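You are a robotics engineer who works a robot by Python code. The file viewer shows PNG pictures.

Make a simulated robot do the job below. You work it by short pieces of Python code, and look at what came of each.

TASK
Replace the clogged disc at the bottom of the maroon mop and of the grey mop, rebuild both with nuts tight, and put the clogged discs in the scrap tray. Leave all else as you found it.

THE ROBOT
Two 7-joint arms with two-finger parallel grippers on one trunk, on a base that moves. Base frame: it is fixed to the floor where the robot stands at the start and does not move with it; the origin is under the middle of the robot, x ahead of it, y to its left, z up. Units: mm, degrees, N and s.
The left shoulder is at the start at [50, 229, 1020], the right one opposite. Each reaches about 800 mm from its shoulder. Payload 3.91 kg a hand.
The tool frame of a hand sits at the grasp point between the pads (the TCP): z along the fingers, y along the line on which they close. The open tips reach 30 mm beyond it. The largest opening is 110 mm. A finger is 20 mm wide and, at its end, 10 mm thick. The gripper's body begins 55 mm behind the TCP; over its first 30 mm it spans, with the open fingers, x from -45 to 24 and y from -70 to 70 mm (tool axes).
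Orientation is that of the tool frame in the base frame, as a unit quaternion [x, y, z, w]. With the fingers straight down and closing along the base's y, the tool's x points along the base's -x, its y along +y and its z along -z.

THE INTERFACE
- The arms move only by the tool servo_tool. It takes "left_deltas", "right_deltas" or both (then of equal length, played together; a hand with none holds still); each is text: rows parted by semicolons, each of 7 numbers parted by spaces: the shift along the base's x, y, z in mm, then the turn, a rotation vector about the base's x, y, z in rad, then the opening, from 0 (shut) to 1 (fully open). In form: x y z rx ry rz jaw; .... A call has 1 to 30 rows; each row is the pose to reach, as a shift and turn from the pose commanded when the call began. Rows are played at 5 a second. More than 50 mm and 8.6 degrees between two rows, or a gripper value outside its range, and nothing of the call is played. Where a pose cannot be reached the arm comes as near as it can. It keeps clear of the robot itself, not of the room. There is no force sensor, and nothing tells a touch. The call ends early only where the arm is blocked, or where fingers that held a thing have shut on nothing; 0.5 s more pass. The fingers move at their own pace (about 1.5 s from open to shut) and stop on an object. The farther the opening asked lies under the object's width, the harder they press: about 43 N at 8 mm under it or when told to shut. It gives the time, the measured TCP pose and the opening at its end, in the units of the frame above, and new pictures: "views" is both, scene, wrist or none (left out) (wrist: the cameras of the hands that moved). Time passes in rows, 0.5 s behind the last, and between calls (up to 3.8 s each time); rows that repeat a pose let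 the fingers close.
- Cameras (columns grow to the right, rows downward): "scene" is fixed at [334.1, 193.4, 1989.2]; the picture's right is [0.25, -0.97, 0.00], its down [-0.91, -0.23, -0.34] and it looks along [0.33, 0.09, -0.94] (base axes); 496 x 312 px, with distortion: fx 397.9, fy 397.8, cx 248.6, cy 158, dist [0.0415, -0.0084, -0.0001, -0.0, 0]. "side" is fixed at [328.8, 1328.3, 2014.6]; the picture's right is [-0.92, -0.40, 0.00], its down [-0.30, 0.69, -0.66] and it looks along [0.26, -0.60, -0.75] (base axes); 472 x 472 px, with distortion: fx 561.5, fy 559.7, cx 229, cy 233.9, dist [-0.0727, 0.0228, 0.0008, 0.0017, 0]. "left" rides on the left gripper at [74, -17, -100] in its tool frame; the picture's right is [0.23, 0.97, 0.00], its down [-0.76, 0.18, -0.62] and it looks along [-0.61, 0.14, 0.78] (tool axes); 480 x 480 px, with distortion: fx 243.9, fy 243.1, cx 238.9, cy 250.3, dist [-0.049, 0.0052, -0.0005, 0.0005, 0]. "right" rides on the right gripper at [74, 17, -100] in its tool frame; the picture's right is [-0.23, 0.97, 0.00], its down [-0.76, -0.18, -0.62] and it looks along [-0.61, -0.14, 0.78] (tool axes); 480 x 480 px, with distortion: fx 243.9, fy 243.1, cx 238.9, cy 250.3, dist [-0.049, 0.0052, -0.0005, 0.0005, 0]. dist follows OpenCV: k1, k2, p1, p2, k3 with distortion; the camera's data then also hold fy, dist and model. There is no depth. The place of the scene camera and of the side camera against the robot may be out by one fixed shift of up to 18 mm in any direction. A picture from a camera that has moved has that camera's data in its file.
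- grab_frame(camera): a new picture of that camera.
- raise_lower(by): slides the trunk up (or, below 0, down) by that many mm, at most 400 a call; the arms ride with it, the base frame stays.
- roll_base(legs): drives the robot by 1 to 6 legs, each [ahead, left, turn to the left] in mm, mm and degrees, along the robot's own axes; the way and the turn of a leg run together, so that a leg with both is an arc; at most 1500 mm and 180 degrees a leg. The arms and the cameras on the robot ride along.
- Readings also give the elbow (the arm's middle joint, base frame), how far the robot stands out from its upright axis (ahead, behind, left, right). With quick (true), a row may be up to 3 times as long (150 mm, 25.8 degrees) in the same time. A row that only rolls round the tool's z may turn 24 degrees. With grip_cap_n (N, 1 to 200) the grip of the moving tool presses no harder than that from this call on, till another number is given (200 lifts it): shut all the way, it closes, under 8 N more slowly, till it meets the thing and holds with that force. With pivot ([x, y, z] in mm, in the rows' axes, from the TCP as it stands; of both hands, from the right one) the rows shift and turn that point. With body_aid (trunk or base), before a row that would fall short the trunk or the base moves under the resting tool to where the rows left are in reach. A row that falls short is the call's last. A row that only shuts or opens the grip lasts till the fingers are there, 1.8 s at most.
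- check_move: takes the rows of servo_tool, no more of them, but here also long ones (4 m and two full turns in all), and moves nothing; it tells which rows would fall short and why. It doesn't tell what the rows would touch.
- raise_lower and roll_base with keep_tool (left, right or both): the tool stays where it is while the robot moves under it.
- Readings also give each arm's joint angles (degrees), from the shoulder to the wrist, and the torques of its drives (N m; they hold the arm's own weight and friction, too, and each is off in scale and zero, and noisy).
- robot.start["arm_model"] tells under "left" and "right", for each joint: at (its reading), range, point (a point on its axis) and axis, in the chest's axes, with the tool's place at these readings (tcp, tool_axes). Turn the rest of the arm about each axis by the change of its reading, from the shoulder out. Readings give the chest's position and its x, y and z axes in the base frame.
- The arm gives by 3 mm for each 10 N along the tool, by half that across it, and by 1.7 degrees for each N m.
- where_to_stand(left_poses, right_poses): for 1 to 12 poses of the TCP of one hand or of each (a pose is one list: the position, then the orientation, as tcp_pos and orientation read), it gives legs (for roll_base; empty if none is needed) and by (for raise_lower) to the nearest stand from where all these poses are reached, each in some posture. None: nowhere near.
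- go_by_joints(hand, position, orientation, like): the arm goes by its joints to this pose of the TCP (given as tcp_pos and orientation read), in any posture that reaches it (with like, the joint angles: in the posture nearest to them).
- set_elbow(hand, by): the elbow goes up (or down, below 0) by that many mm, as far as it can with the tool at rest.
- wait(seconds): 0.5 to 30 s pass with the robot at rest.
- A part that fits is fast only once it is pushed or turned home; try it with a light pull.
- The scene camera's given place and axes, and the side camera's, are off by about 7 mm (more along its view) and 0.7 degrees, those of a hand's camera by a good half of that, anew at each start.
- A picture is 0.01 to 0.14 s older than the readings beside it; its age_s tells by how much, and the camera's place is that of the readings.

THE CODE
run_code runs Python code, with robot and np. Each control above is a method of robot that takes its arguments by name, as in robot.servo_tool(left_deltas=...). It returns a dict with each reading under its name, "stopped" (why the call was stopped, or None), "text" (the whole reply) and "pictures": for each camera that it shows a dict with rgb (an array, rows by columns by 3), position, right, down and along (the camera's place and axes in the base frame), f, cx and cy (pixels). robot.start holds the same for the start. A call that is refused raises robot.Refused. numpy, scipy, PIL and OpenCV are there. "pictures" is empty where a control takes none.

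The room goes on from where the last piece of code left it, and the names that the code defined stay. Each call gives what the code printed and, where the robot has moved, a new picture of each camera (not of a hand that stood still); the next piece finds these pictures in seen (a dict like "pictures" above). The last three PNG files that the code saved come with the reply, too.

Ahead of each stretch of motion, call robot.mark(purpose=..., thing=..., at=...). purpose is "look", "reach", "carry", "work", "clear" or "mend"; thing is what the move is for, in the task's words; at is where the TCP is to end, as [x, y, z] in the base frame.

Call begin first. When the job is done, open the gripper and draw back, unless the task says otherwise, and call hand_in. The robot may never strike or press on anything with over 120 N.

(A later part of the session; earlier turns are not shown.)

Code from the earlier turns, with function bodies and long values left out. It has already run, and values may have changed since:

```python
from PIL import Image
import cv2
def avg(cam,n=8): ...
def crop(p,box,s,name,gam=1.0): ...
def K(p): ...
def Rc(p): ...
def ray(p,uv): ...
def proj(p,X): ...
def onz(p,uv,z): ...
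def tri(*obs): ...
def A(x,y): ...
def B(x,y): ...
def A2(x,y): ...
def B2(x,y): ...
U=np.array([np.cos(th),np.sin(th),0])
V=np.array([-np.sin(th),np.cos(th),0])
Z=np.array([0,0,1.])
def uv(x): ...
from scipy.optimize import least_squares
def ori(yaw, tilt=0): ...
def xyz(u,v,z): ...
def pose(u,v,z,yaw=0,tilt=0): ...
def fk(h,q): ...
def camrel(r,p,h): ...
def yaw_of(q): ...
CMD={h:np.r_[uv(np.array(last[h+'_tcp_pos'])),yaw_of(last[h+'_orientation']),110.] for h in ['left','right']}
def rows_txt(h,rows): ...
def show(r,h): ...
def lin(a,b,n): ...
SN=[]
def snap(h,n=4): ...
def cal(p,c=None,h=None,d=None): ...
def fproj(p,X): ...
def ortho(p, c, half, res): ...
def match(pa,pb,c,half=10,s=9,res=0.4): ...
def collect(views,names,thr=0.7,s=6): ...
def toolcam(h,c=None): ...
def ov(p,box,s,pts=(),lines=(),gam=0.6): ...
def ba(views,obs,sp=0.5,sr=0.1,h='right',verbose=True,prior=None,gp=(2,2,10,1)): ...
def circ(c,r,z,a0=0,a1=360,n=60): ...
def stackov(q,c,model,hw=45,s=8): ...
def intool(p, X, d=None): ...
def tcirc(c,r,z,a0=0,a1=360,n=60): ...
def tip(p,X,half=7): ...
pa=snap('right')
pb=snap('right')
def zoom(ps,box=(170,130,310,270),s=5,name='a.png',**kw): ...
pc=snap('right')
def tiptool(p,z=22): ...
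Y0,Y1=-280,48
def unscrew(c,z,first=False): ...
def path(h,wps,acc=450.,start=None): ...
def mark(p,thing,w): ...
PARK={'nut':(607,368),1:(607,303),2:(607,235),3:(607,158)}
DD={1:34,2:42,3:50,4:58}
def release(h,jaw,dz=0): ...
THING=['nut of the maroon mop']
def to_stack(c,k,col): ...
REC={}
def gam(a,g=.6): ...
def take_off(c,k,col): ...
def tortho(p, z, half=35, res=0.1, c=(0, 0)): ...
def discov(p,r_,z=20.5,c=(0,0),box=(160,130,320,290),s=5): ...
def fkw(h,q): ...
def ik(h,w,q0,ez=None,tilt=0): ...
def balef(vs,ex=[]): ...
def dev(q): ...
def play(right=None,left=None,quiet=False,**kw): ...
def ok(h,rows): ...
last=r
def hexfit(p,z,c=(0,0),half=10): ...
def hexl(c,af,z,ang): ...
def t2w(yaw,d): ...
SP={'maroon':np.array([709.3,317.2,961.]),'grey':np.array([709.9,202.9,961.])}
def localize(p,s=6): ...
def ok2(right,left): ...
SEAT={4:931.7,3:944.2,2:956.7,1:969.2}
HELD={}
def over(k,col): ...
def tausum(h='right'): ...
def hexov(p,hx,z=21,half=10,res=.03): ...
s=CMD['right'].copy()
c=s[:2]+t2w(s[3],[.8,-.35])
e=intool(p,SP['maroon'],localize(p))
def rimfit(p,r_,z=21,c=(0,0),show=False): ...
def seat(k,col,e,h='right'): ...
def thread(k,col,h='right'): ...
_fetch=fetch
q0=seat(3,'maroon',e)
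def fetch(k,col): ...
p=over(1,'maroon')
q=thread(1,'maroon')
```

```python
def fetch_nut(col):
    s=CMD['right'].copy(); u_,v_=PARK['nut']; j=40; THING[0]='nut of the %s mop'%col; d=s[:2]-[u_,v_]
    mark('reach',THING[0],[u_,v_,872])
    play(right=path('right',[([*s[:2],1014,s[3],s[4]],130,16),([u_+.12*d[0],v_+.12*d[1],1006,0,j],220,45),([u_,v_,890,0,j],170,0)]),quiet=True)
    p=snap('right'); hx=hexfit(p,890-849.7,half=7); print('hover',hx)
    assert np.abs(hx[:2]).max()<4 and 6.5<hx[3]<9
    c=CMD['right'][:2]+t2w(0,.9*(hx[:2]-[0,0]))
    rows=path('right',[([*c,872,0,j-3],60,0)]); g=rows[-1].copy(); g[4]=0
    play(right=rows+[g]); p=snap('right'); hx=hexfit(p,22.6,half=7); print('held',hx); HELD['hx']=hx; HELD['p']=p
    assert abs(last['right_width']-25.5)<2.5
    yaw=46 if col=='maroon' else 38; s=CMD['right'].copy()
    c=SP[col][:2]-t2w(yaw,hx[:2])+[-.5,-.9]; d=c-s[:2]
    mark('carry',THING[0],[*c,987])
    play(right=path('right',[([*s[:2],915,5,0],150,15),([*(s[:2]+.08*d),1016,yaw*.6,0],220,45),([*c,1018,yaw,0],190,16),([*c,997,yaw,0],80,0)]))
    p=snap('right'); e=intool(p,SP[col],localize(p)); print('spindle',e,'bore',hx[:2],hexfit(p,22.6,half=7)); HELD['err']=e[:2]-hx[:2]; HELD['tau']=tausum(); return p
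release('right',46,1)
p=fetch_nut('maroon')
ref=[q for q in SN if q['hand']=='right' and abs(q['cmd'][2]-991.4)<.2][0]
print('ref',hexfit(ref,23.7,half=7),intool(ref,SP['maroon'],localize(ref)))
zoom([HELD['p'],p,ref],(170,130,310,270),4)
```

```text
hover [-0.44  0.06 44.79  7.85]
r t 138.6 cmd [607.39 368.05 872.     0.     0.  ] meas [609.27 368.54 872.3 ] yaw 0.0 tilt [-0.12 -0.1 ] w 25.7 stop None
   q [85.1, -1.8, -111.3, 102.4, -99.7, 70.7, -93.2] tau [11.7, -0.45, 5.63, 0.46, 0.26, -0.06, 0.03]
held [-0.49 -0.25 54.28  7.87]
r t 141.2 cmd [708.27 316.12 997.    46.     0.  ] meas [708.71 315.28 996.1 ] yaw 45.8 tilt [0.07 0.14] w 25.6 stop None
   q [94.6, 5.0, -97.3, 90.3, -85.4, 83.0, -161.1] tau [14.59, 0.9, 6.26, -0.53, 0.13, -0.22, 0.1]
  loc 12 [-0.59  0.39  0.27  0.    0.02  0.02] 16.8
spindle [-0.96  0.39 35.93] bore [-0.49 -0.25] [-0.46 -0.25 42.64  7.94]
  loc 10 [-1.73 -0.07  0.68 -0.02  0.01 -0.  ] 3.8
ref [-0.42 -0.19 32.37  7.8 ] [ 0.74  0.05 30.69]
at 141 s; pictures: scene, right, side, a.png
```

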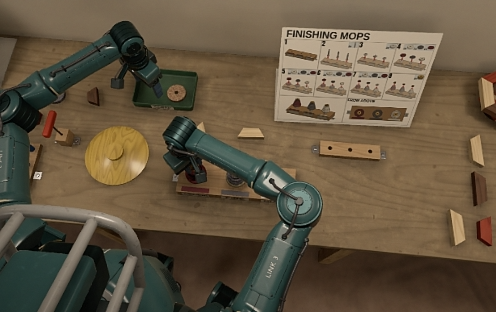

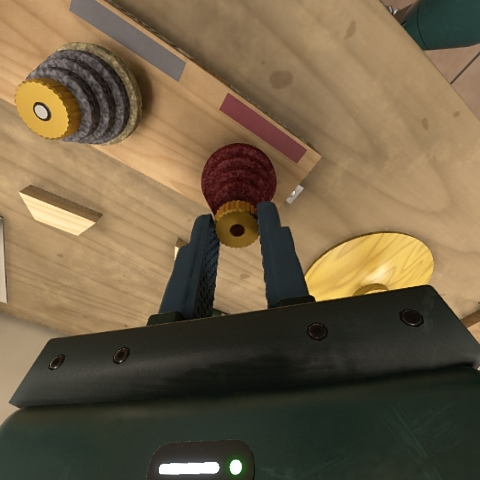

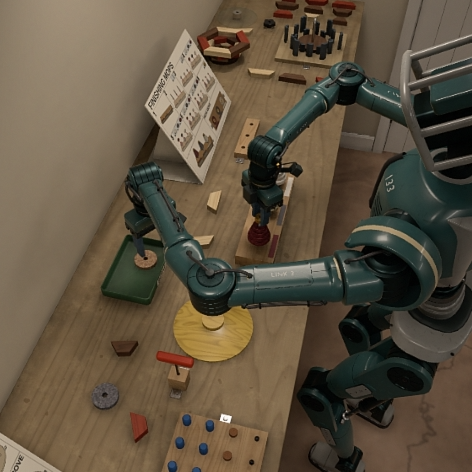

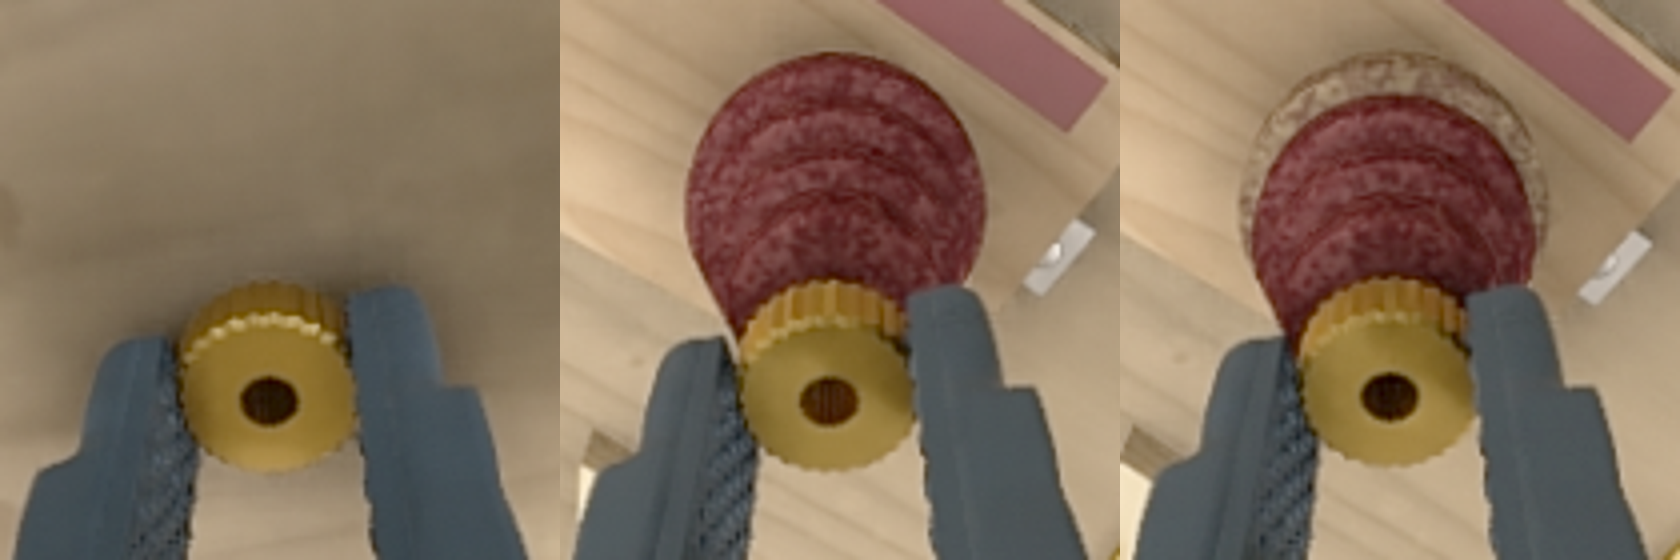

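```python
pn=p
def borefit(p,z):
    q=dict(p); a=p['rgb'].astype(np.float32); y=np.clip(a[...,0]-a[...,2],0,255); q['rgb']=np.dstack([y]*3); return hexfit(q,z,half=6.5)
thr=[q for q in SN if q['hand']=='right' and q['cmd'][4]==0 and 983<q['cmd'][2]<991 and abs(q['cmd'][0]-709.1)<.01]
for q in thr:
    e=intool(q,SP['maroon'],localize(q)); b=borefit(q,22); z=22+(b[0]-e[0])/.62; t=tiptool(q,e[2])
    print(q['cmd'][2:4],e,b[[0,1,3]],'nut top tool %.2f world %.2f'%(z,961+e[2]-z),t)
print(borefit(pn,22))
```

```text
loc 11 [ 0.58 -0.2  -0.4  -0.06 -0.04 -0.02] 2.2
[ 984. -280.] [-0.03  0.81 23.03] [0.88 0.1  7.42] nut top tool 23.46 world 960.57 ([-0.25, -0.1, 23.03], 6.01)
  loc 2 [ 0.21 -0.22 -0.95 -0.02 -0.03 -0.04] 1.2
[ 984. -180.] [-0.43  0.08 23.53] [0.59 0.25 7.42] nut top tool 23.65 world 960.88 ([-0.3, -0.2, 23.53], 6.19)
  loc 10 [-0.32  0.02 -0.02  0.    0.05  0.03] 1.8
[985.8  48. ] [ 0.29 -0.26 24.17] [0.99 0.22 7.66] nut top tool 23.13 world 962.04 ([-0.32, -0.14, 24.17], 6.12)
  loc 10 [-0.36  0.06 -0.02 -0.    0.04  0.04] 2.0
[988.3  48. ] [ 0.28 -0.28 24.17] [0.98 0.21 7.67] nut top tool 23.13 world 962.04 ([-0.31, -0.14, 24.17], 6.12)
  loc 11 [ 0.45 -0.78 -1.65 -0.05  0.05 -0.12] 4.7
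[ 985.2 -280. ] [ 1.01  0.04 24.27] [1.8  0.09 7.56] nut top tool 23.28 world 961.99 ([0.47, -0.13, 24.27], 6.06)
  loc 10 [-1.53  0.2  -0.09  0.    0.05 -0.06] 3.6
[988.55  48.  ] [ 0.91 -0.19 25.7 ] [1.88 0.25 7.69] nut top tool 23.57 world 963.13 ([0.26, -0.14, 25.7], 6.06)
  loc 11 [ 0.17 -0.34 -0.02 -0.06 -0.05 -0.04] 2.0
[ 985.8 -280. ] [ 0.76  0.17 24.66] [1.24 0.07 7.53] nut top tool 22.78 world 962.88 ([0.3, -0.1, 24.66], 5.99)
  loc 10 [ 0.51  0.58 -0.07  0.01 -0.03  0.09] 3.0
[989.15  48.  ] [ 0.67 -0.1  26.04] [1.31 0.17 7.54] nut top tool 23.04 world 964.00 ([0.11, -0.12, 26.04], 5.97)
  loc 11 [-0.92 -0.23 -0.16 -0.04  0.04  0.  ] 2.4
[ 986.92 -280.  ] [ 0.84  0.57 26.37] [1.54 0.09 7.47] nut top tool 23.12 world 964.24 ([0.15, -0.15, 26.37], 5.99)
  loc 10 [-0.13 -0.44 -0.41 -0.06  0.03  0.02] 2.2
[990.27  48.  ] [ 0.61  0.05 27.66] [1.56 0.15 7.48] nut top tool 23.53 world 965.14 ([-0.18, -0.27, 27.66], 5.5)
  loc 11 [ 0.27 -0.14  0.11 -0.03 -0.04 -0.06] 2.2
[ 988.06 -280.  ] [ 0.09  0.25 26.9 ] [0.65 0.03 7.45] nut top tool 22.90 world 964.99 ([-0.56, -0.22, 26.9], 5.63)
[-0.05 -0.16 27.35  7.59]
at 141 s; pictures: none, as the robot has not moved
```

```python
s=CMD['right'].copy(); c=s[:2]+t2w(s[3],[-1.0,.55])
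play(right=[[*c,996,s[3],0],[*c,993.5,s[3],0],[*c,990,s[3],0],[*c,986.5,s[3],0]])
p=snap('right'); e=intool(p,SP['maroon'],localize(p)); print(e,'tcp z',961+e[2],borefit(p,21.7),'dtau',tausum()-HELD['tau'])
zoom([p],(190,160,290,260),8)
```

```text
r t 142.3 cmd [708.57 317.22 986.5   46.     0.  ] meas [709.22 317.73 987.2 ] yaw 45.8 tilt [0.11 0.04] w 25.6 stop None
   q [93.7, 4.5, -98.1, 89.9, -86.4, 82.2, -160.8] tau [14.13, 0.6, 6.41, -0.63, 0.35, -0.19, 0.05]
  loc 10 [-0.18  0.26  0.48  0.02  0.01 -0.03] 7.7
[ 0.47 -0.55 25.78] tcp z 986.778257493858 [ 0.13 -0.11 32.36  7.6 ] dtau -0.3100000000000023
at 142 s; pictures: scene, right, side, a.png
```

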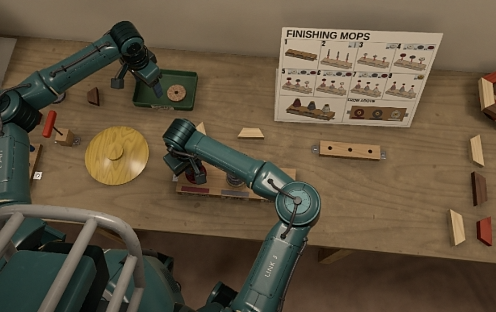

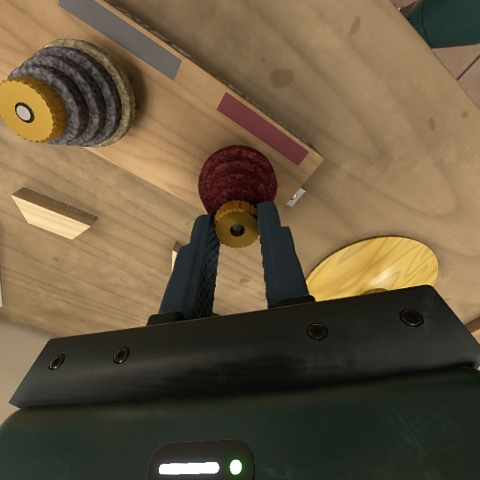

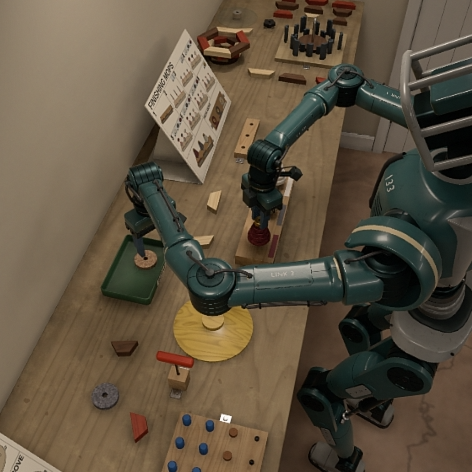

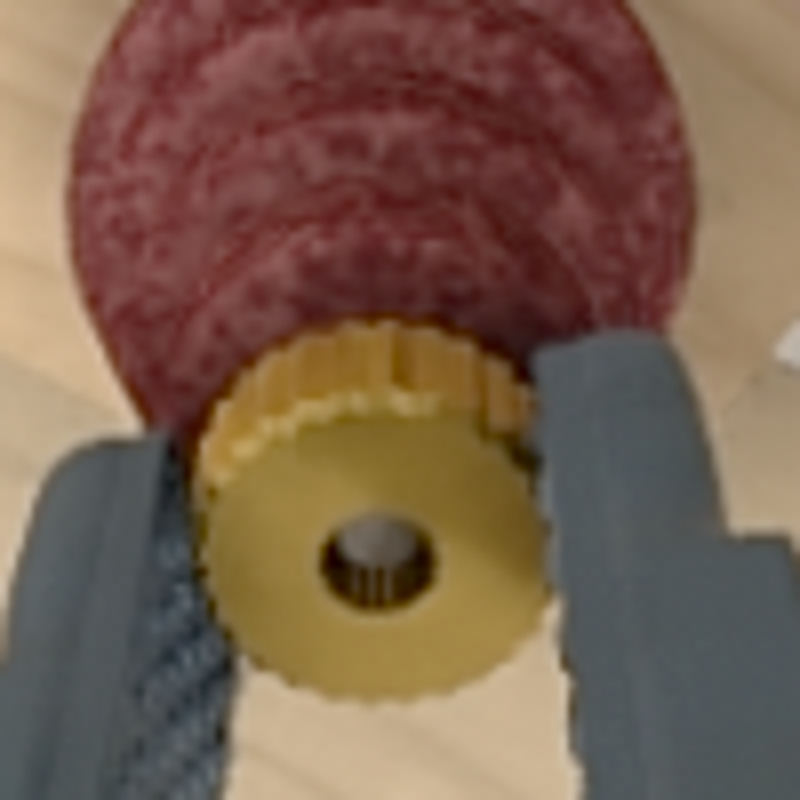

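```python
def nutstate(p,col):
    e=intool(p,SP[col],localize(p)); b=borefit(p,22); z=22+(b[0]-e[0])/.62; t=tiptool(p,22)
    print('  spindle',e,'bore',b[:2],'nut top %.2f'%(961+e[2]-z),'tip sunk %.2f'%((t[0][0]-b[0])/.62),'tau7',p['r']['right_joint torques'][6])
s=CMD['right'].copy(); cM=np.array([709.2,316.7])
mark('work',THING[0],[*cM,984])
rows=lin(s,[*cM,985.4,Y0,0],14)
for i,w in enumerate(rows): w[2]-=1.5*min(1,(i+1)/5)
play(right=rows); p=snap('right'); nutstate(p,'maroon')
for q in thr[::2]: nutstate(q,'maroon')
zoom([p],(190,160,290,260),8)
```

```text
r t 145.6 cmd [ 709.2  316.7  983.9 -280.     0. ] meas [708.3  316.47 985.6 ] yaw 80.0 tilt [-0.23  0.12] w 25.6 stop None
   q [105.9, 1.1, -112.1, 89.6, -72.6, 69.2, 162.2] tau [12.92, 0.9, 4.62, -2.32, 0.13, -0.31, 0.16]
  loc 11 [-0.63  0.97 -0.35  0.01  0.1  -0.01] 3.3
  spindle [ 0.37  0.14 24.6 ] bore [-0.09 -0.23] nut top 964.34 tip sunk 2.53 tau7 0.16
  loc 11 [ 0.58 -0.2  -0.4  -0.06 -0.04 -0.02] 2.2
  spindle [-0.03  0.81 23.03] bore [0.88 0.1 ] nut top 960.57 tip sunk -0.77 tau7 0.06
  loc 10 [-0.32  0.02 -0.02  0.    0.05  0.03] 1.8
  spindle [ 0.29 -0.26 24.17] bore [0.99 0.22] nut top 962.04 tip sunk 0.08 tau7 0.01
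  loc 11 [ 0.45 -0.78 -1.65 -0.05  0.05 -0.12] 4.7
  spindle [ 1.01  0.04 24.27] bore [1.8  0.09] nut top 961.99 tip sunk 0.11 tau7 -0.03
  loc 11 [ 0.17 -0.34 -0.02 -0.06 -0.05 -0.04] 2.0
  spindle [ 0.76  0.17 24.66] bore [1.24 0.07] nut top 962.88 tip sunk 1.16 tau7 0.01
  loc 11 [-0.92 -0.23 -0.16 -0.04  0.04  0.  ] 2.4
  spindle [ 0.84  0.57 26.37] bore [1.54 0.09] nut top 964.24 tip sunk 2.08 tau7 -0.02
  loc 11 [ 0.27 -0.14  0.11 -0.03 -0.04 -0.06] 2.2
  spindle [ 0.09  0.25 26.9 ] bore [0.65 0.03] nut top 964.99 tip sunk 2.92 tau7 0.01
at 146 s; pictures: scene, right, side, a.png
```

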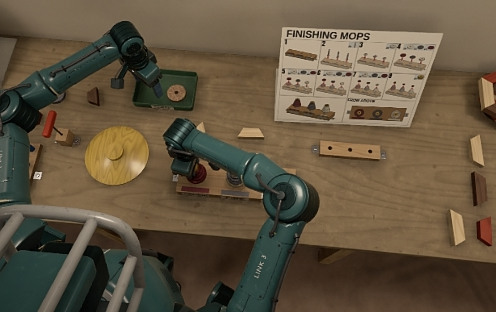

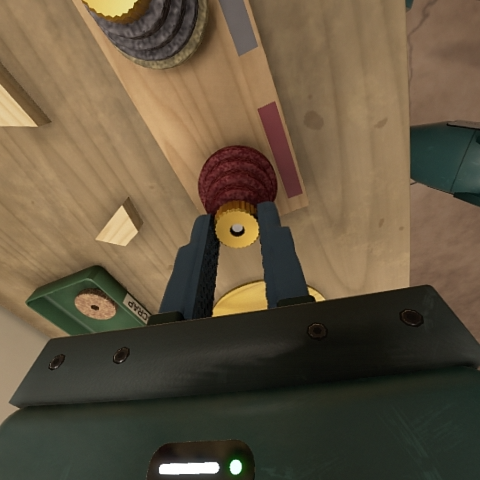

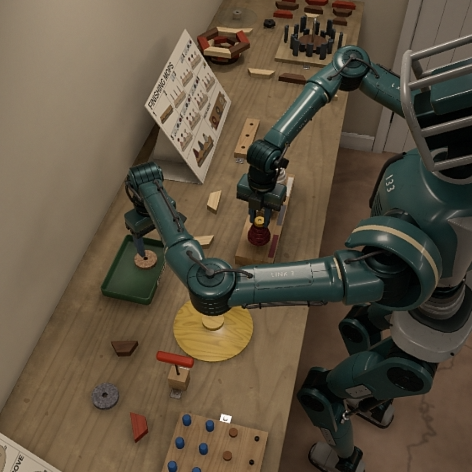

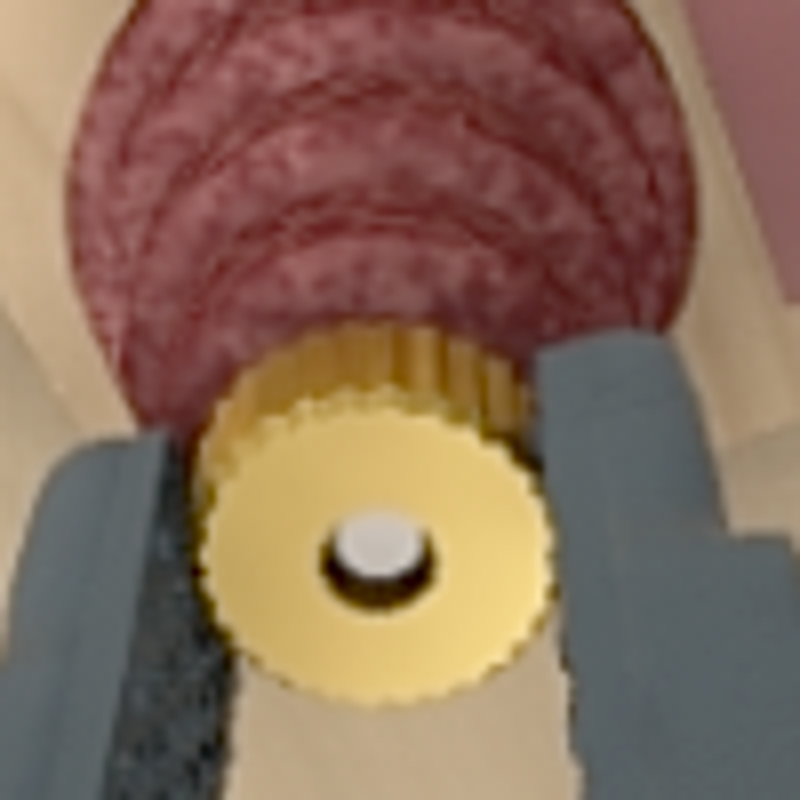

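```python
def screw(c,z,col,end=None):
    s=CMD['right'].copy(); o=s.copy(); o[4]=36; o[2]=z
    g=np.array([c[0],c[1],z,Y1,36.]); g2=g.copy(); g2[4]=0
    end=Y0 if end is None else end
    e=g2.copy(); e[3]=end; e[2]-=1.25*(Y1-end)/360+.3
    play(right=[o]+lin(o,g,14)+[g2]+lin(g2,e,int(np.ceil((Y1-end)/23.6)))); b=snap('right',3); nutstate(b,col); return b
pics=[]
for z in (985.4,984.3,983.2):
    pics.append(screw(cM,z,'maroon'))
    if last['right_joint torques'][6]>.4: break
zoom(pics,(190,160,290,260),6)
```

```text
r t 152.7 cmd [ 709.2   316.7   983.96 -280.      0.  ] meas [712.01 317.47 984.7 ] yaw 79.9 tilt [-0.23  0.12] w 25.3 stop None
   q [105.4, 1.1, -111.9, 89.4, -73.1, 69.4, 162.5] tau [14.45, 1.39, 5.72, -1.7, 0.3, -0.29, 0.11]
  loc 11 [ 0.43 -0.07  0.68  0.01 -0.03  0.1 ] 2.5
  spindle [ 0.72  0.37 23.36] bore [ 0.34 -0.28] nut top 962.97 tip sunk 1.66 tau7 0.11
r t 160.0 cmd [ 709.2   316.7   982.86 -280.      0.  ] meas [709.83 316.52 983.4 ] yaw 79.6 tilt [0. 0.] w 24.7 stop None
   q [105.3, 1.2, -111.8, 89.6, -73.5, 69.4, 162.9] tau [13.39, 1.15, 4.84, -1.59, 0.2, -0.32, 0.11]
  loc 11 [-0.85 -0.14 -0.73 -0.04  0.05  0.11] 3.3
  spindle [ 0.8   0.31 22.8 ] bore [ 0.44 -0.21] nut top 962.39 tip sunk 0.65 tau7 0.11
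r t 167.4 cmd [ 709.2   316.7   981.76 -280.      0.  ] meas [710.14 316.57 981.6 ] yaw 80.0 tilt [-0.16  0.03] w 24.7 stop None
   q [104.4, 1.4, -111.1, 89.5, -74.3, 70.1, 162.8] tau [14.58, 2.26, 5.48, -2.02, 0.0, -0.37, 0.12]
  loc 11 [ 0.11 -0.1   0.02 -0.01  0.05 -0.06] 2.0
  spindle [ 0.42  0.25 21.21] bore [-0.25 -0.26] nut top 961.28 tip sunk -0.47 tau7 0.12
at 167 s; pictures: scene, right, side, a.png
```

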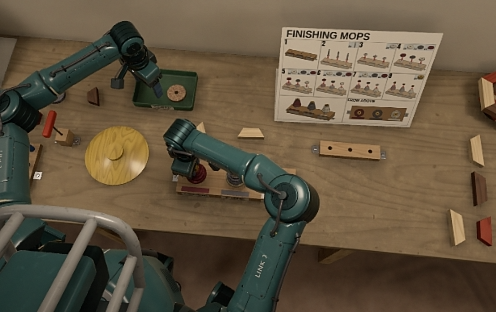

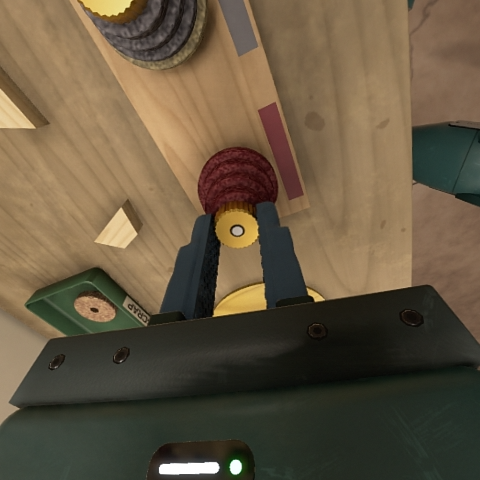

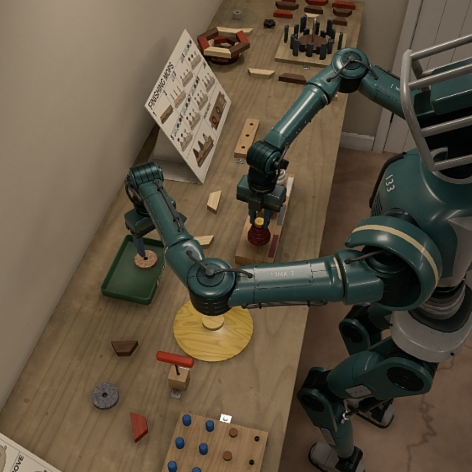

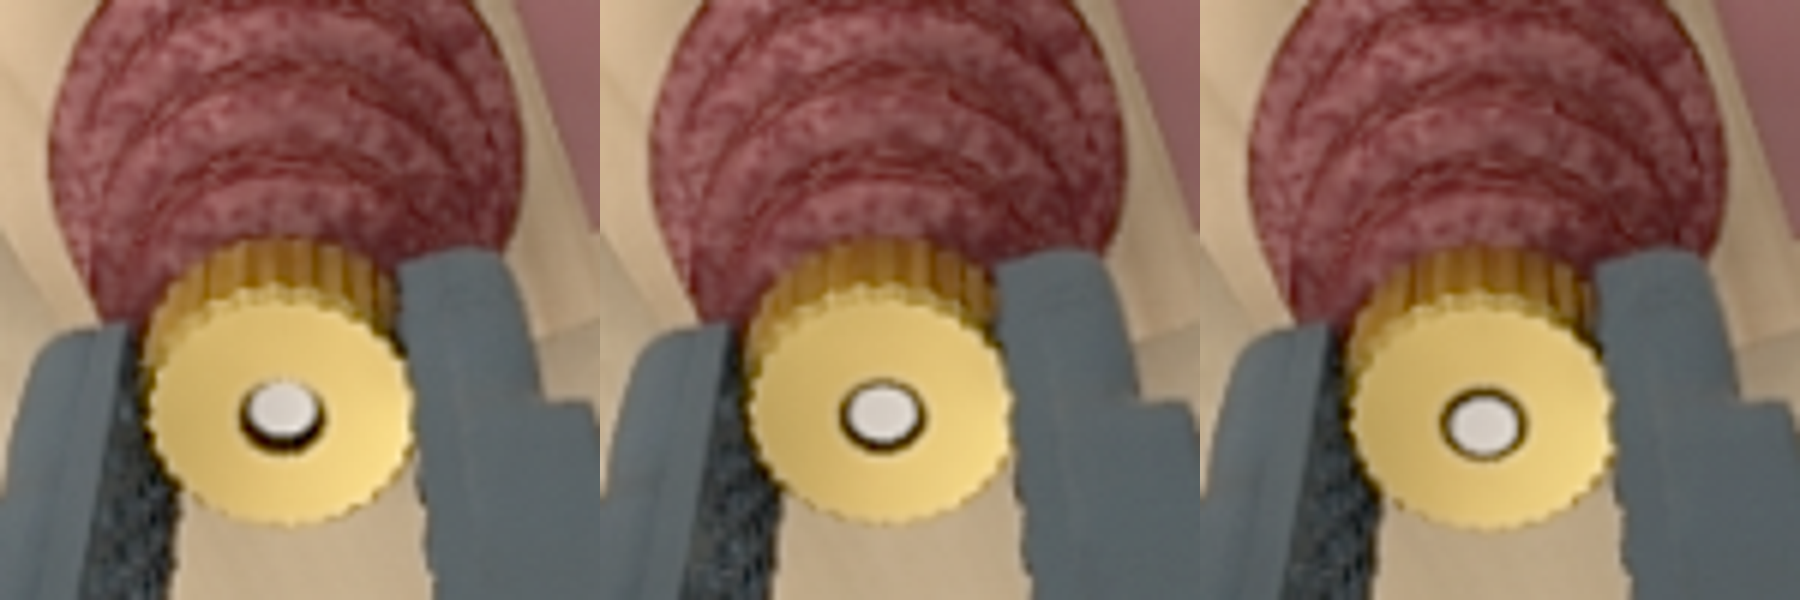

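```python
def regrip(c,z,y0,y1):
    s=CMD['right'].copy(); o=s.copy(); o[4]=36; o[2]=z
    g=np.array([c[0],c[1],z,y0,36.]); g2=g.copy(); g2[4]=0; e=g2.copy(); e[3]=y1; e[2]-=1.25*(y0-y1)/360
    play(right=[o]+lin(o,g,int(np.ceil((y0-s[3])/23.6)))+[g2]+lin(g2,e,int(np.ceil((y0-y1)/23.6))))
def tighten(col,lim=.45,step=20,n=8):
    for i in range(n):
        if last['right_joint torques'][6]>lim or last['right_joint angles'][6]+step>168: break
        e=CMD['right'].copy(); e[3]-=step; e[2]-=1.25*step/360; play(right=[e],quiet=True)
        print(e[3],'yaw %.1f'%(yaw_of(last['right_orientation'])),'tau7',last['right_joint torques'][6],'w',last['right_width'])
    p=snap('right'); nutstate(p,col); return p
regrip(cM,982.4,-50,-120); p0_=snap('right'); nutstate(p0_,'maroon')
p=tighten('maroon')
zoom([p0_,p,pa],(190,160,290,260),6)
```

```text
r t 171.7 cmd [ 709.2   316.7   982.16 -120.      0.  ] meas [710.07 316.17 982.  ] yaw -120.0 tilt [-0.31 -0.15] w 25.6 stop None
   q [96.8, 3.7, -102.6, 89.3, -82.7, 78.2, 4.1] tau [14.85, 0.96, 6.26, -1.73, -0.09, -0.35, 0.09]
  loc 7 [ 0.37  0.34 -1.12 -0.01 -0.13  0.06] 9.4
  spindle [-0.11 -0.52 21.79] bore [0.13 0.04] nut top 960.40 tip sunk -0.30 tau7 0.09
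-140.0 yaw -140.0 tau7 0.06 w 25.6
-160.0 yaw -160.0 tau7 0.12 w 25.6
-180.0 yaw -179.9 tau7 0.14 w 25.6
-200.0 yaw 160.4 tau7 0.31 w 25.6
-220.0 yaw 140.5 tau7 0.34 w 24.8
-240.0 yaw 120.8 tau7 0.51 w 24.9
  loc 7 [ 0.28 -0.8  -0.06 -0.02 -0.03  0.08] 4.1
  spindle [-0.97 -0.14 21.26] bore [-1.16 -0.11] nut top 960.56 tip sunk -0.86 tau7 0.51
at 175 s; pictures: scene, right, side, a.png
```

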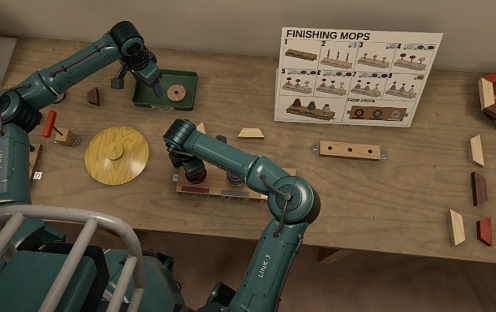

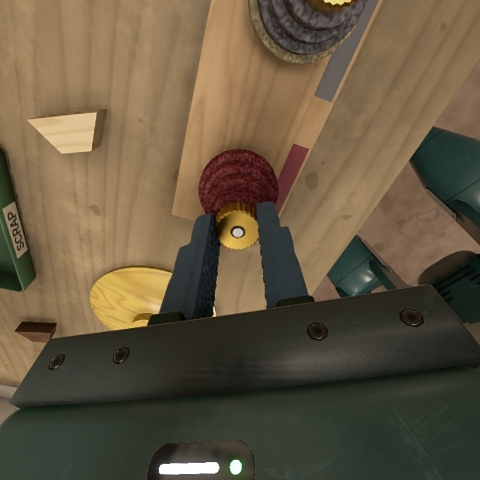

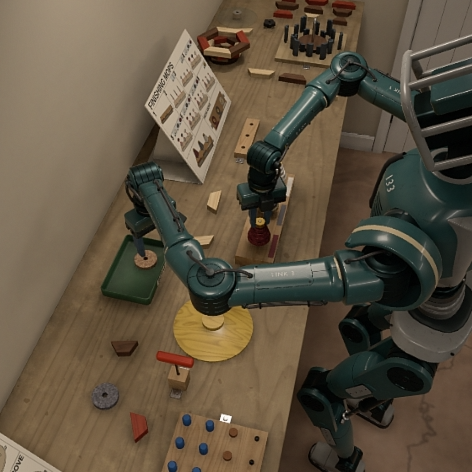

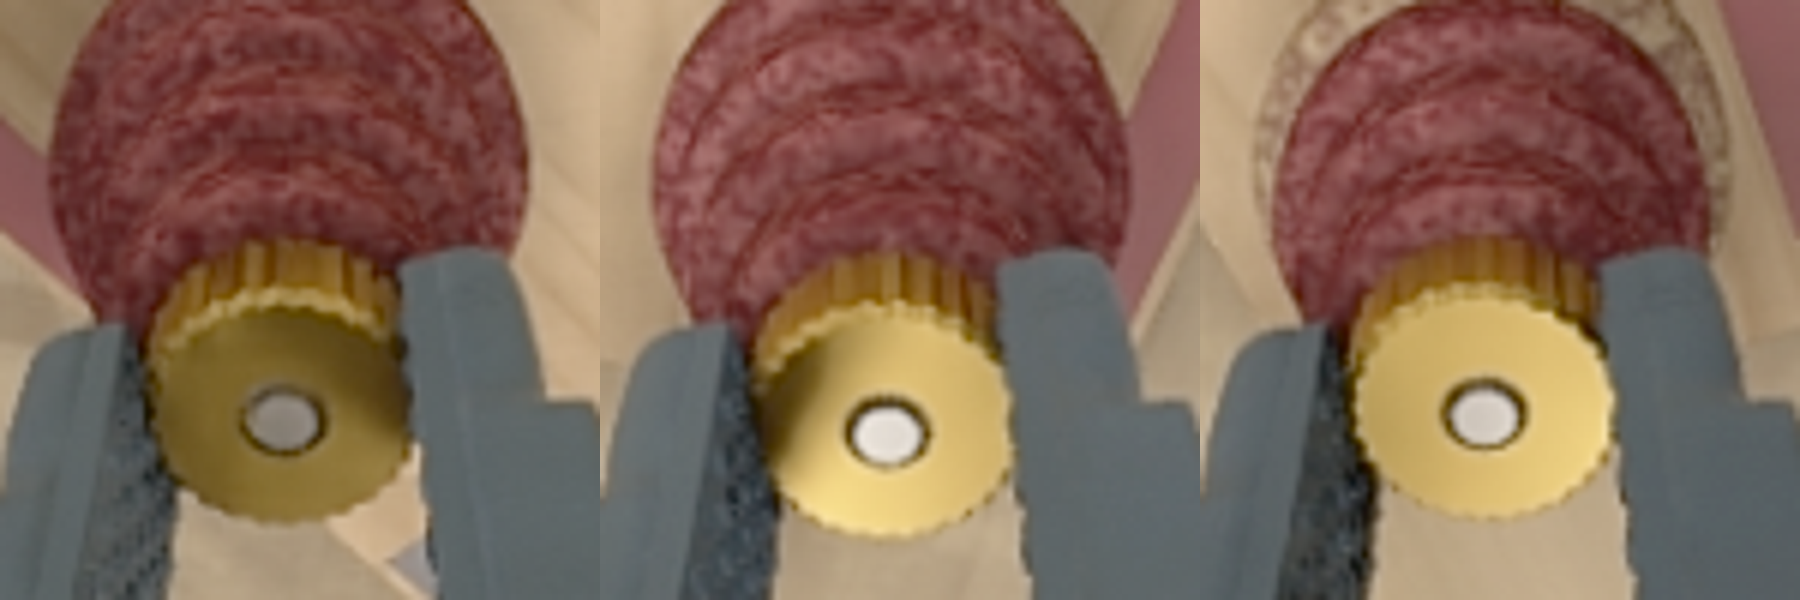

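```python
def knurl(p,N=None):
    b=borefit(p,22); tc=toolcam('right'); ang=np.radians(np.r_[np.arange(130,230,.5)]); out=[]
    for r_ in (12.,12.4,12.8):
        px=fproj(tc,np.c_[b[0]+r_*np.cos(ang),b[1]+r_*np.sin(ang),22+0*ang]).astype(np.float32)
        out.append(cv2.remap(p['rgb'].astype(np.float32),px[None,:,0],px[None,:,1],cv2.INTER_CUBIC)[0])
    return np.mean(out,0)
pA=p; e=CMD['right'].copy(); e[3]-=18; play(right=[e]); pB=snap('right'); nutstate(pB,'maroon')
def nutview(p,half=16,res=.04):
    b=borefit(p,22); im=gam(tortho(p,22,half,res,b[:2]),.9)
    return np.array(Image.fromarray(im).rotate(yaw_of(p['r']['right_orientation'])-110,Image.BICUBIC))
Image.fromarray(np.hstack([nutview(pA),nutview(pB)])).save('a.png')
```

```text
r t 176.0 cmd [ 709.2   316.7   981.74 -258.      0.  ] meas [709.74 317.24 982.4 ] yaw 102.4 tilt [-0.16 -0.  ] w 25.9 stop None
   q [102.6, 2.2, -108.9, 89.6, -76.6, 72.2, 140.9] tau [14.78, 1.43, 5.99, -2.32, -0.16, -0.61, 0.38]
  loc 8 [ 0.79  0.6  -0.06  0.01 -0.05  0.02] 3.9
  spindle [-0.09  0.08 21.  ] bore [-0.44 -0.16] nut top 960.57 tip sunk -0.62 tau7 0.38
at 176 s; pictures: scene, right, side, a.png
```

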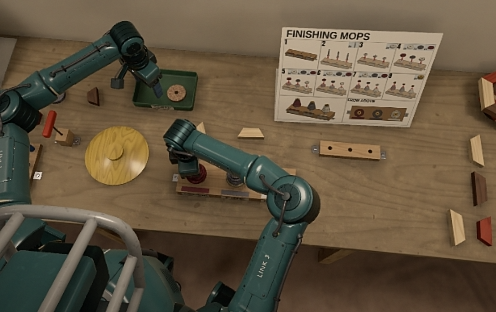

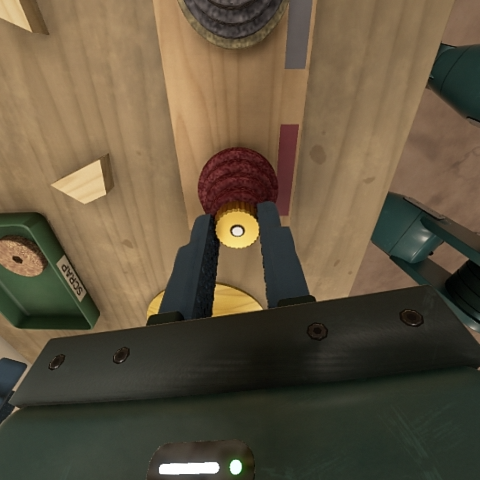

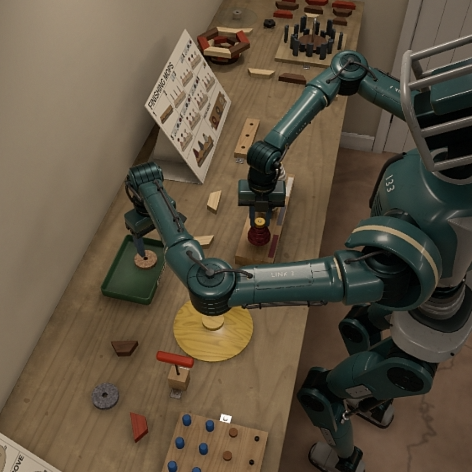

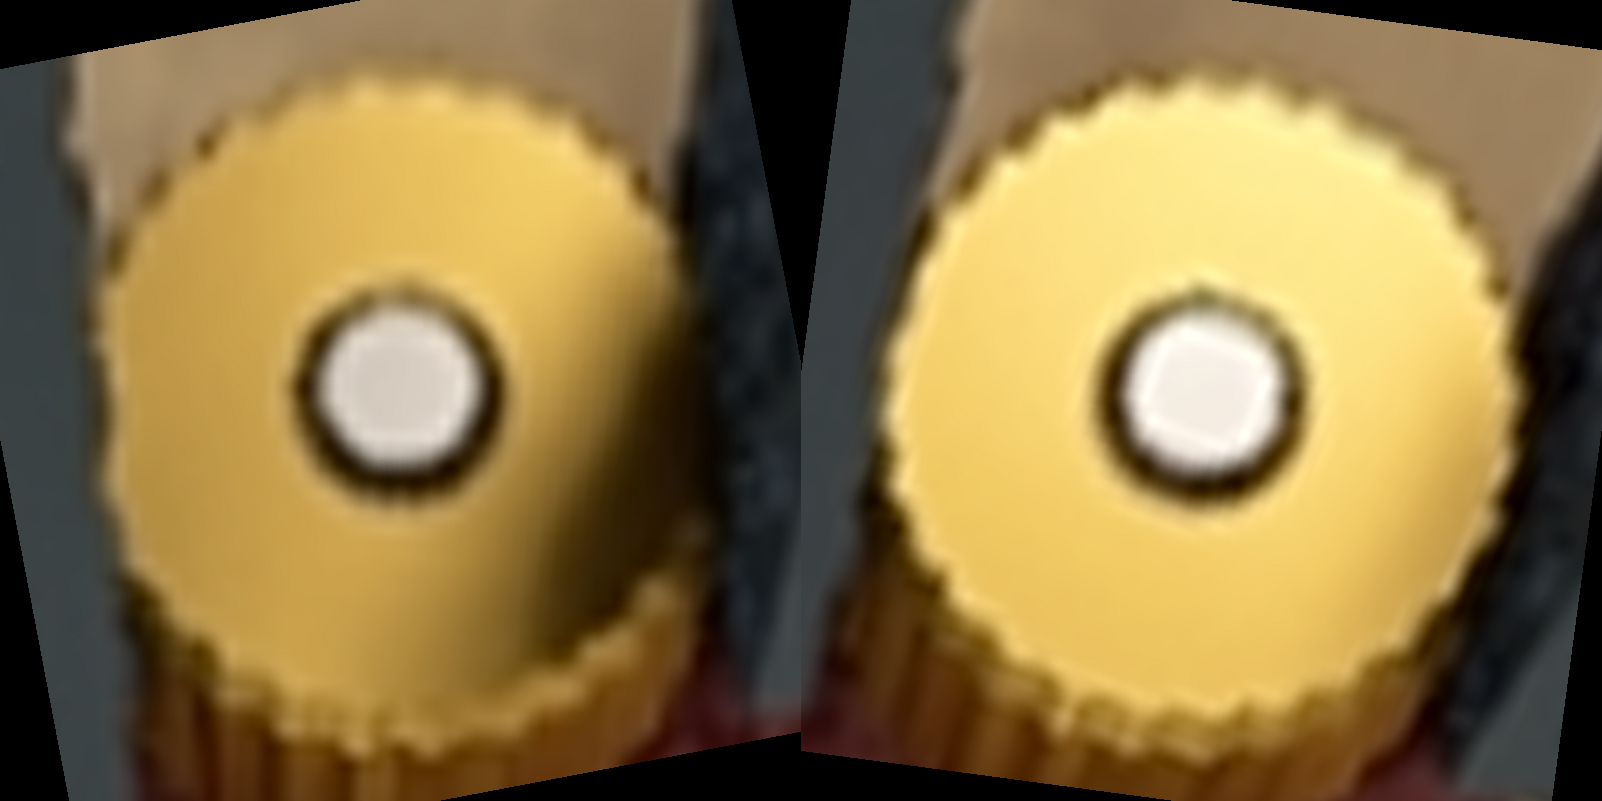

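```python
def polar(p):
    b=borefit(p,22); tc=toolcam('right'); ang=np.radians(np.arange(-90,270,.25)); r_=np.arange(14.5,10.5,-.04)
    px=fproj(tc,np.stack([b[0]+r_[:,None]*np.cos(ang),b[1]+r_[:,None]*np.sin(ang),22+0*r_[:,None]*ang],-1)).astype(np.float32)
    return cv2.remap(p['rgb'],px[...,0],px[...,1],cv2.INTER_CUBIC),ang,r_
def phase(p,Ns=(30,)):
    im,ang,r_=polar(p); f=im[...,0].astype(float)-im[...,2]; f=f[(r_<12.9)&(r_>11.9)].mean(0)
    from scipy.ndimage import gaussian_filter1d as G
    f=(f-G(f,30))/G(f,30); m=(ang>np.radians(120))&(ang<np.radians(240)); w=np.hanning(m.sum())
    return [(N,round(float(abs(z:=(f[m]*w*np.exp(1j*N*ang[m])).sum()/w.sum())),3),round(float(np.degrees(np.angle(z))/N),1)) for N in Ns]
for q in (pa,pb,pc,p0_,pA,pB): print(q['cmd'][3],phase(q,(24,26,28,30,32,36)))
Image.fromarray(np.vstack([gam(polar(q)[0],.8) for q in (pa,pb,pc,p0_,pA,pB)])).save('a.png')
```

```text
-280.0 [(24, 0.006, 2.6), (26, 0.01, 2.6), (28, 0.011, 2.6), (30, 0.008, 2.5), (32, 0.003, 2.5), (36, 0.001, -4.8)]
-180.0 [(24, 0.005, 4.3), (26, 0.007, 4.7), (28, 0.008, 4.6), (30, 0.005, 4.2), (32, 0.001, 2.7), (36, 0.003, -1.8)]
48.0 [(24, 0.006, -2.0), (26, 0.007, -2.4), (28, 0.005, -2.2), (30, 0.003, -1.6), (32, 0.001, -0.5), (36, 0.0, -2.9)]
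-120.0 [(24, 0.007, -5.2), (26, 0.005, -4.4), (28, 0.003, -3.3), (30, 0.001, -2.4), (32, 0.0, 5.4), (36, 0.001, -3.2)]
-240.0 [(24, 0.002, 4.4), (26, 0.007, 4.8), (28, 0.009, 4.5), (30, 0.006, 4.1), (32, 0.002, 3.1), (36, 0.001, 1.0)]
-258.0 [(24, 0.003, 4.0), (26, 0.005, 4.7), (28, 0.005, 4.8), (30, 0.004, 4.9), (32, 0.003, 4.5), (36, 0.002, 2.7)]
at 176 s; pictures: a.png
```

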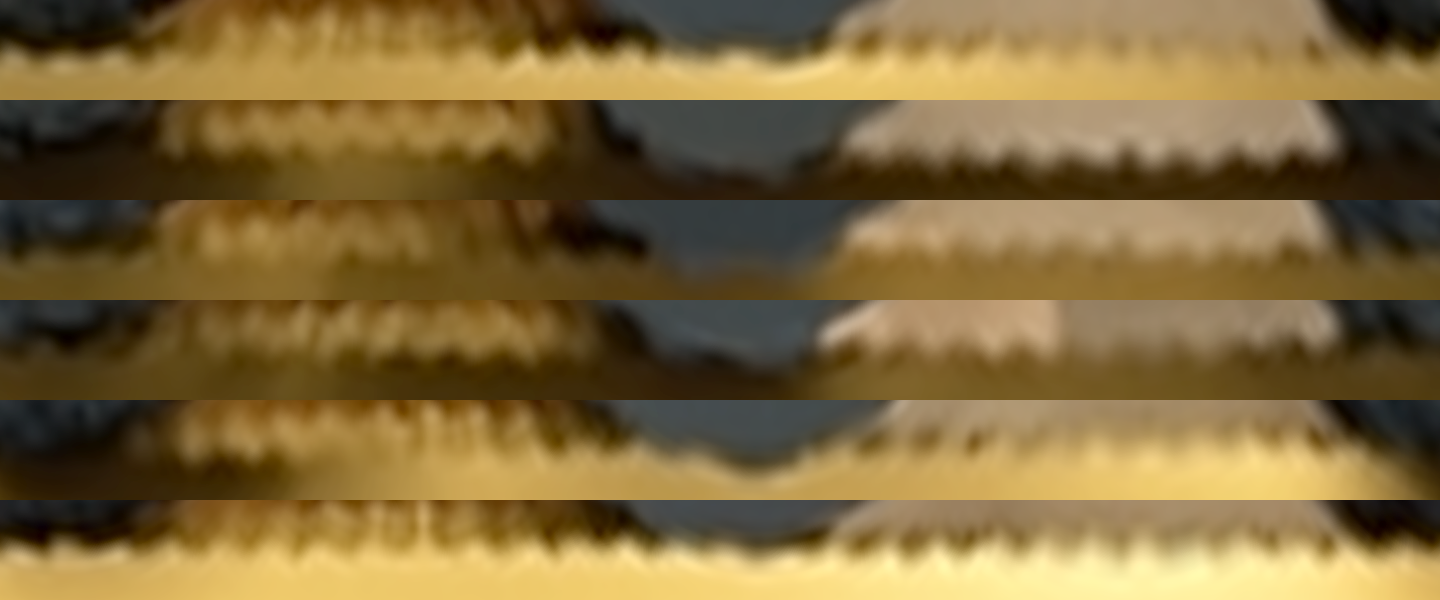

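```python
def ringtex(p,col,r0,r1,z,a0=-200,a1=40):
    q=cal(p,d=localize(p)); ang=np.radians(np.arange(a0,a1,.15)); r_=np.arange(r1,r0,-.07); c=SP[col]
    X_=(c[0]+r_[:,None]*np.cos(ang))[...,None]*U+(c[1]+r_[:,None]*np.sin(ang))[...,None]*V+z*Z
    px=fproj(q,X_).astype(np.float32); return cv2.remap(p['rgb'],px[...,0],px[...,1],cv2.INTER_CUBIC)
def norm(im):
    f=im[...,0].astype(np.float32); g=cv2.GaussianBlur(f,(0,0),25); return np.clip(128+(f-g)/g*500,0,255).astype(np.uint8)
T=[norm(ringtex(q,'maroon',24,29,911,-170,30)) for q in (pics[-2],pics[-1],pA,pB)]
T2=[norm(ringtex(q,'maroon',16,21,936,-170,30)) for q in (pics[-2],pics[-1],pA,pB)]
for TT in (T,T2):
  for t in TT[1:]:
    m=cv2.matchTemplate(t,TT[0][15:-18,400:900],cv2.TM_CCOEFF_NORMED); i,j=np.unravel_index(m.argmax(),m.shape); print((j-400)*.15,i-15,m.max())
Image.fromarray(np.vstack([np.pad(t,((0,6),(0,0))) for t in T+T2])).save('a.png')
```

```text
loc 11 [-0.85 -0.14 -0.73 -0.04  0.05  0.11] 3.3
  loc 11 [ 0.11 -0.1   0.02 -0.01  0.05 -0.06] 2.0
  loc 7 [ 0.28 -0.8  -0.06 -0.02 -0.03  0.08] 4.1
  loc 8 [ 0.79  0.6  -0.06  0.01 -0.05  0.02] 3.9
  loc 11 [-0.85 -0.14 -0.73 -0.04  0.05  0.11] 3.3
  loc 11 [ 0.11 -0.1   0.02 -0.01  0.05 -0.06] 2.0
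  loc 7 [ 0.28 -0.8  -0.06 -0.02 -0.03  0.08] 4.1
  loc 8 [ 0.79  0.6  -0.06  0.01 -0.05  0.02] 3.9
-0.44999999999999996 2 0.96528494
-8.25 1 0.851487
-9.9 0 0.8966483
-0.44999999999999996 2 0.9649612
-9.45 2 0.90532696
-10.799999999999999 0 0.9305621
at 176 s; pictures: a.png
```

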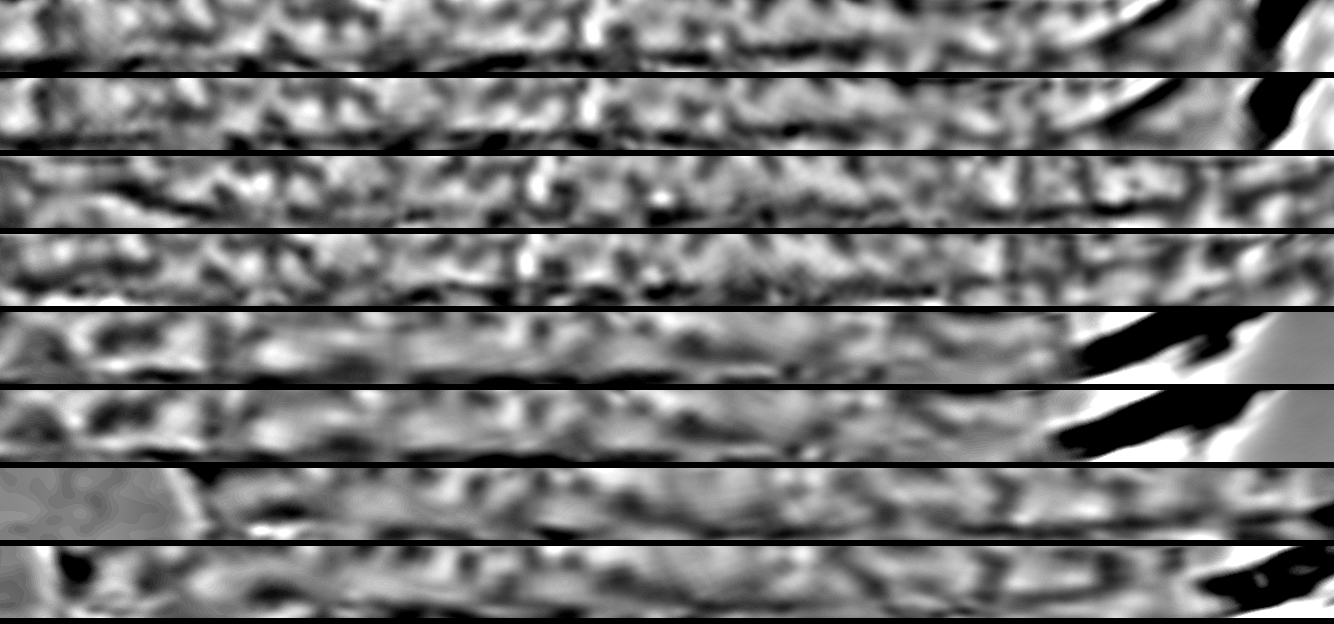

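```python
e=CMD['right'].copy(); e[3]-=7; play(right=[e]); pC=snap('right'); nutstate(pC,'maroon')
for q in (pA,pB,pC): print(q['cmd'][3],yaw_of(q['r']['right_orientation']),phase(q,(28,)))
t=norm(ringtex(pC,'maroon',24,29,911,-170,30)); m=cv2.matchTemplate(t,T[0][15:-18,400:900],cv2.TM_CCOEFF_NORMED); i,j=np.unravel_index(m.argmax(),m.shape); print((j-400)*.15,i-15,m.max())
Image.fromarray(np.hstack([nutview(pB),nutview(pC)])).save('a.png')
```

```text
r t 176.6 cmd [ 709.2   316.7   981.74 -265.      0.  ] meas [709.81 317.03 982.4 ] yaw 95.3 tilt [-0.16  0.01] w 25.6 stop None
   q [102.8, 2.0, -109.3, 89.4, -76.1, 71.9, 147.6] tau [14.7, 1.48, 6.29, -2.72, -0.12, -0.51, 0.26]
  loc 9 [ 0.78  1.25  0.03  0.04 -0.02 -0.01] 2.8
  spindle [-0.23  0.15 20.98] bore [-0.57 -0.12] nut top 960.53 tip sunk -0.77 tau7 0.26
-240.0 120.8015249759927 [(28, 0.009, 4.5)]
-258.0 102.36191677201086 [(28, 0.005, 4.8)]
-265.0 95.3021962130987 [(28, 0.002, 4.2)]
  loc 9 [ 0.78  1.25  0.03  0.04 -0.02 -0.01] 2.8
-8.1 0 0.90206045
at 177 s; pictures: scene, right, side, a.png
```

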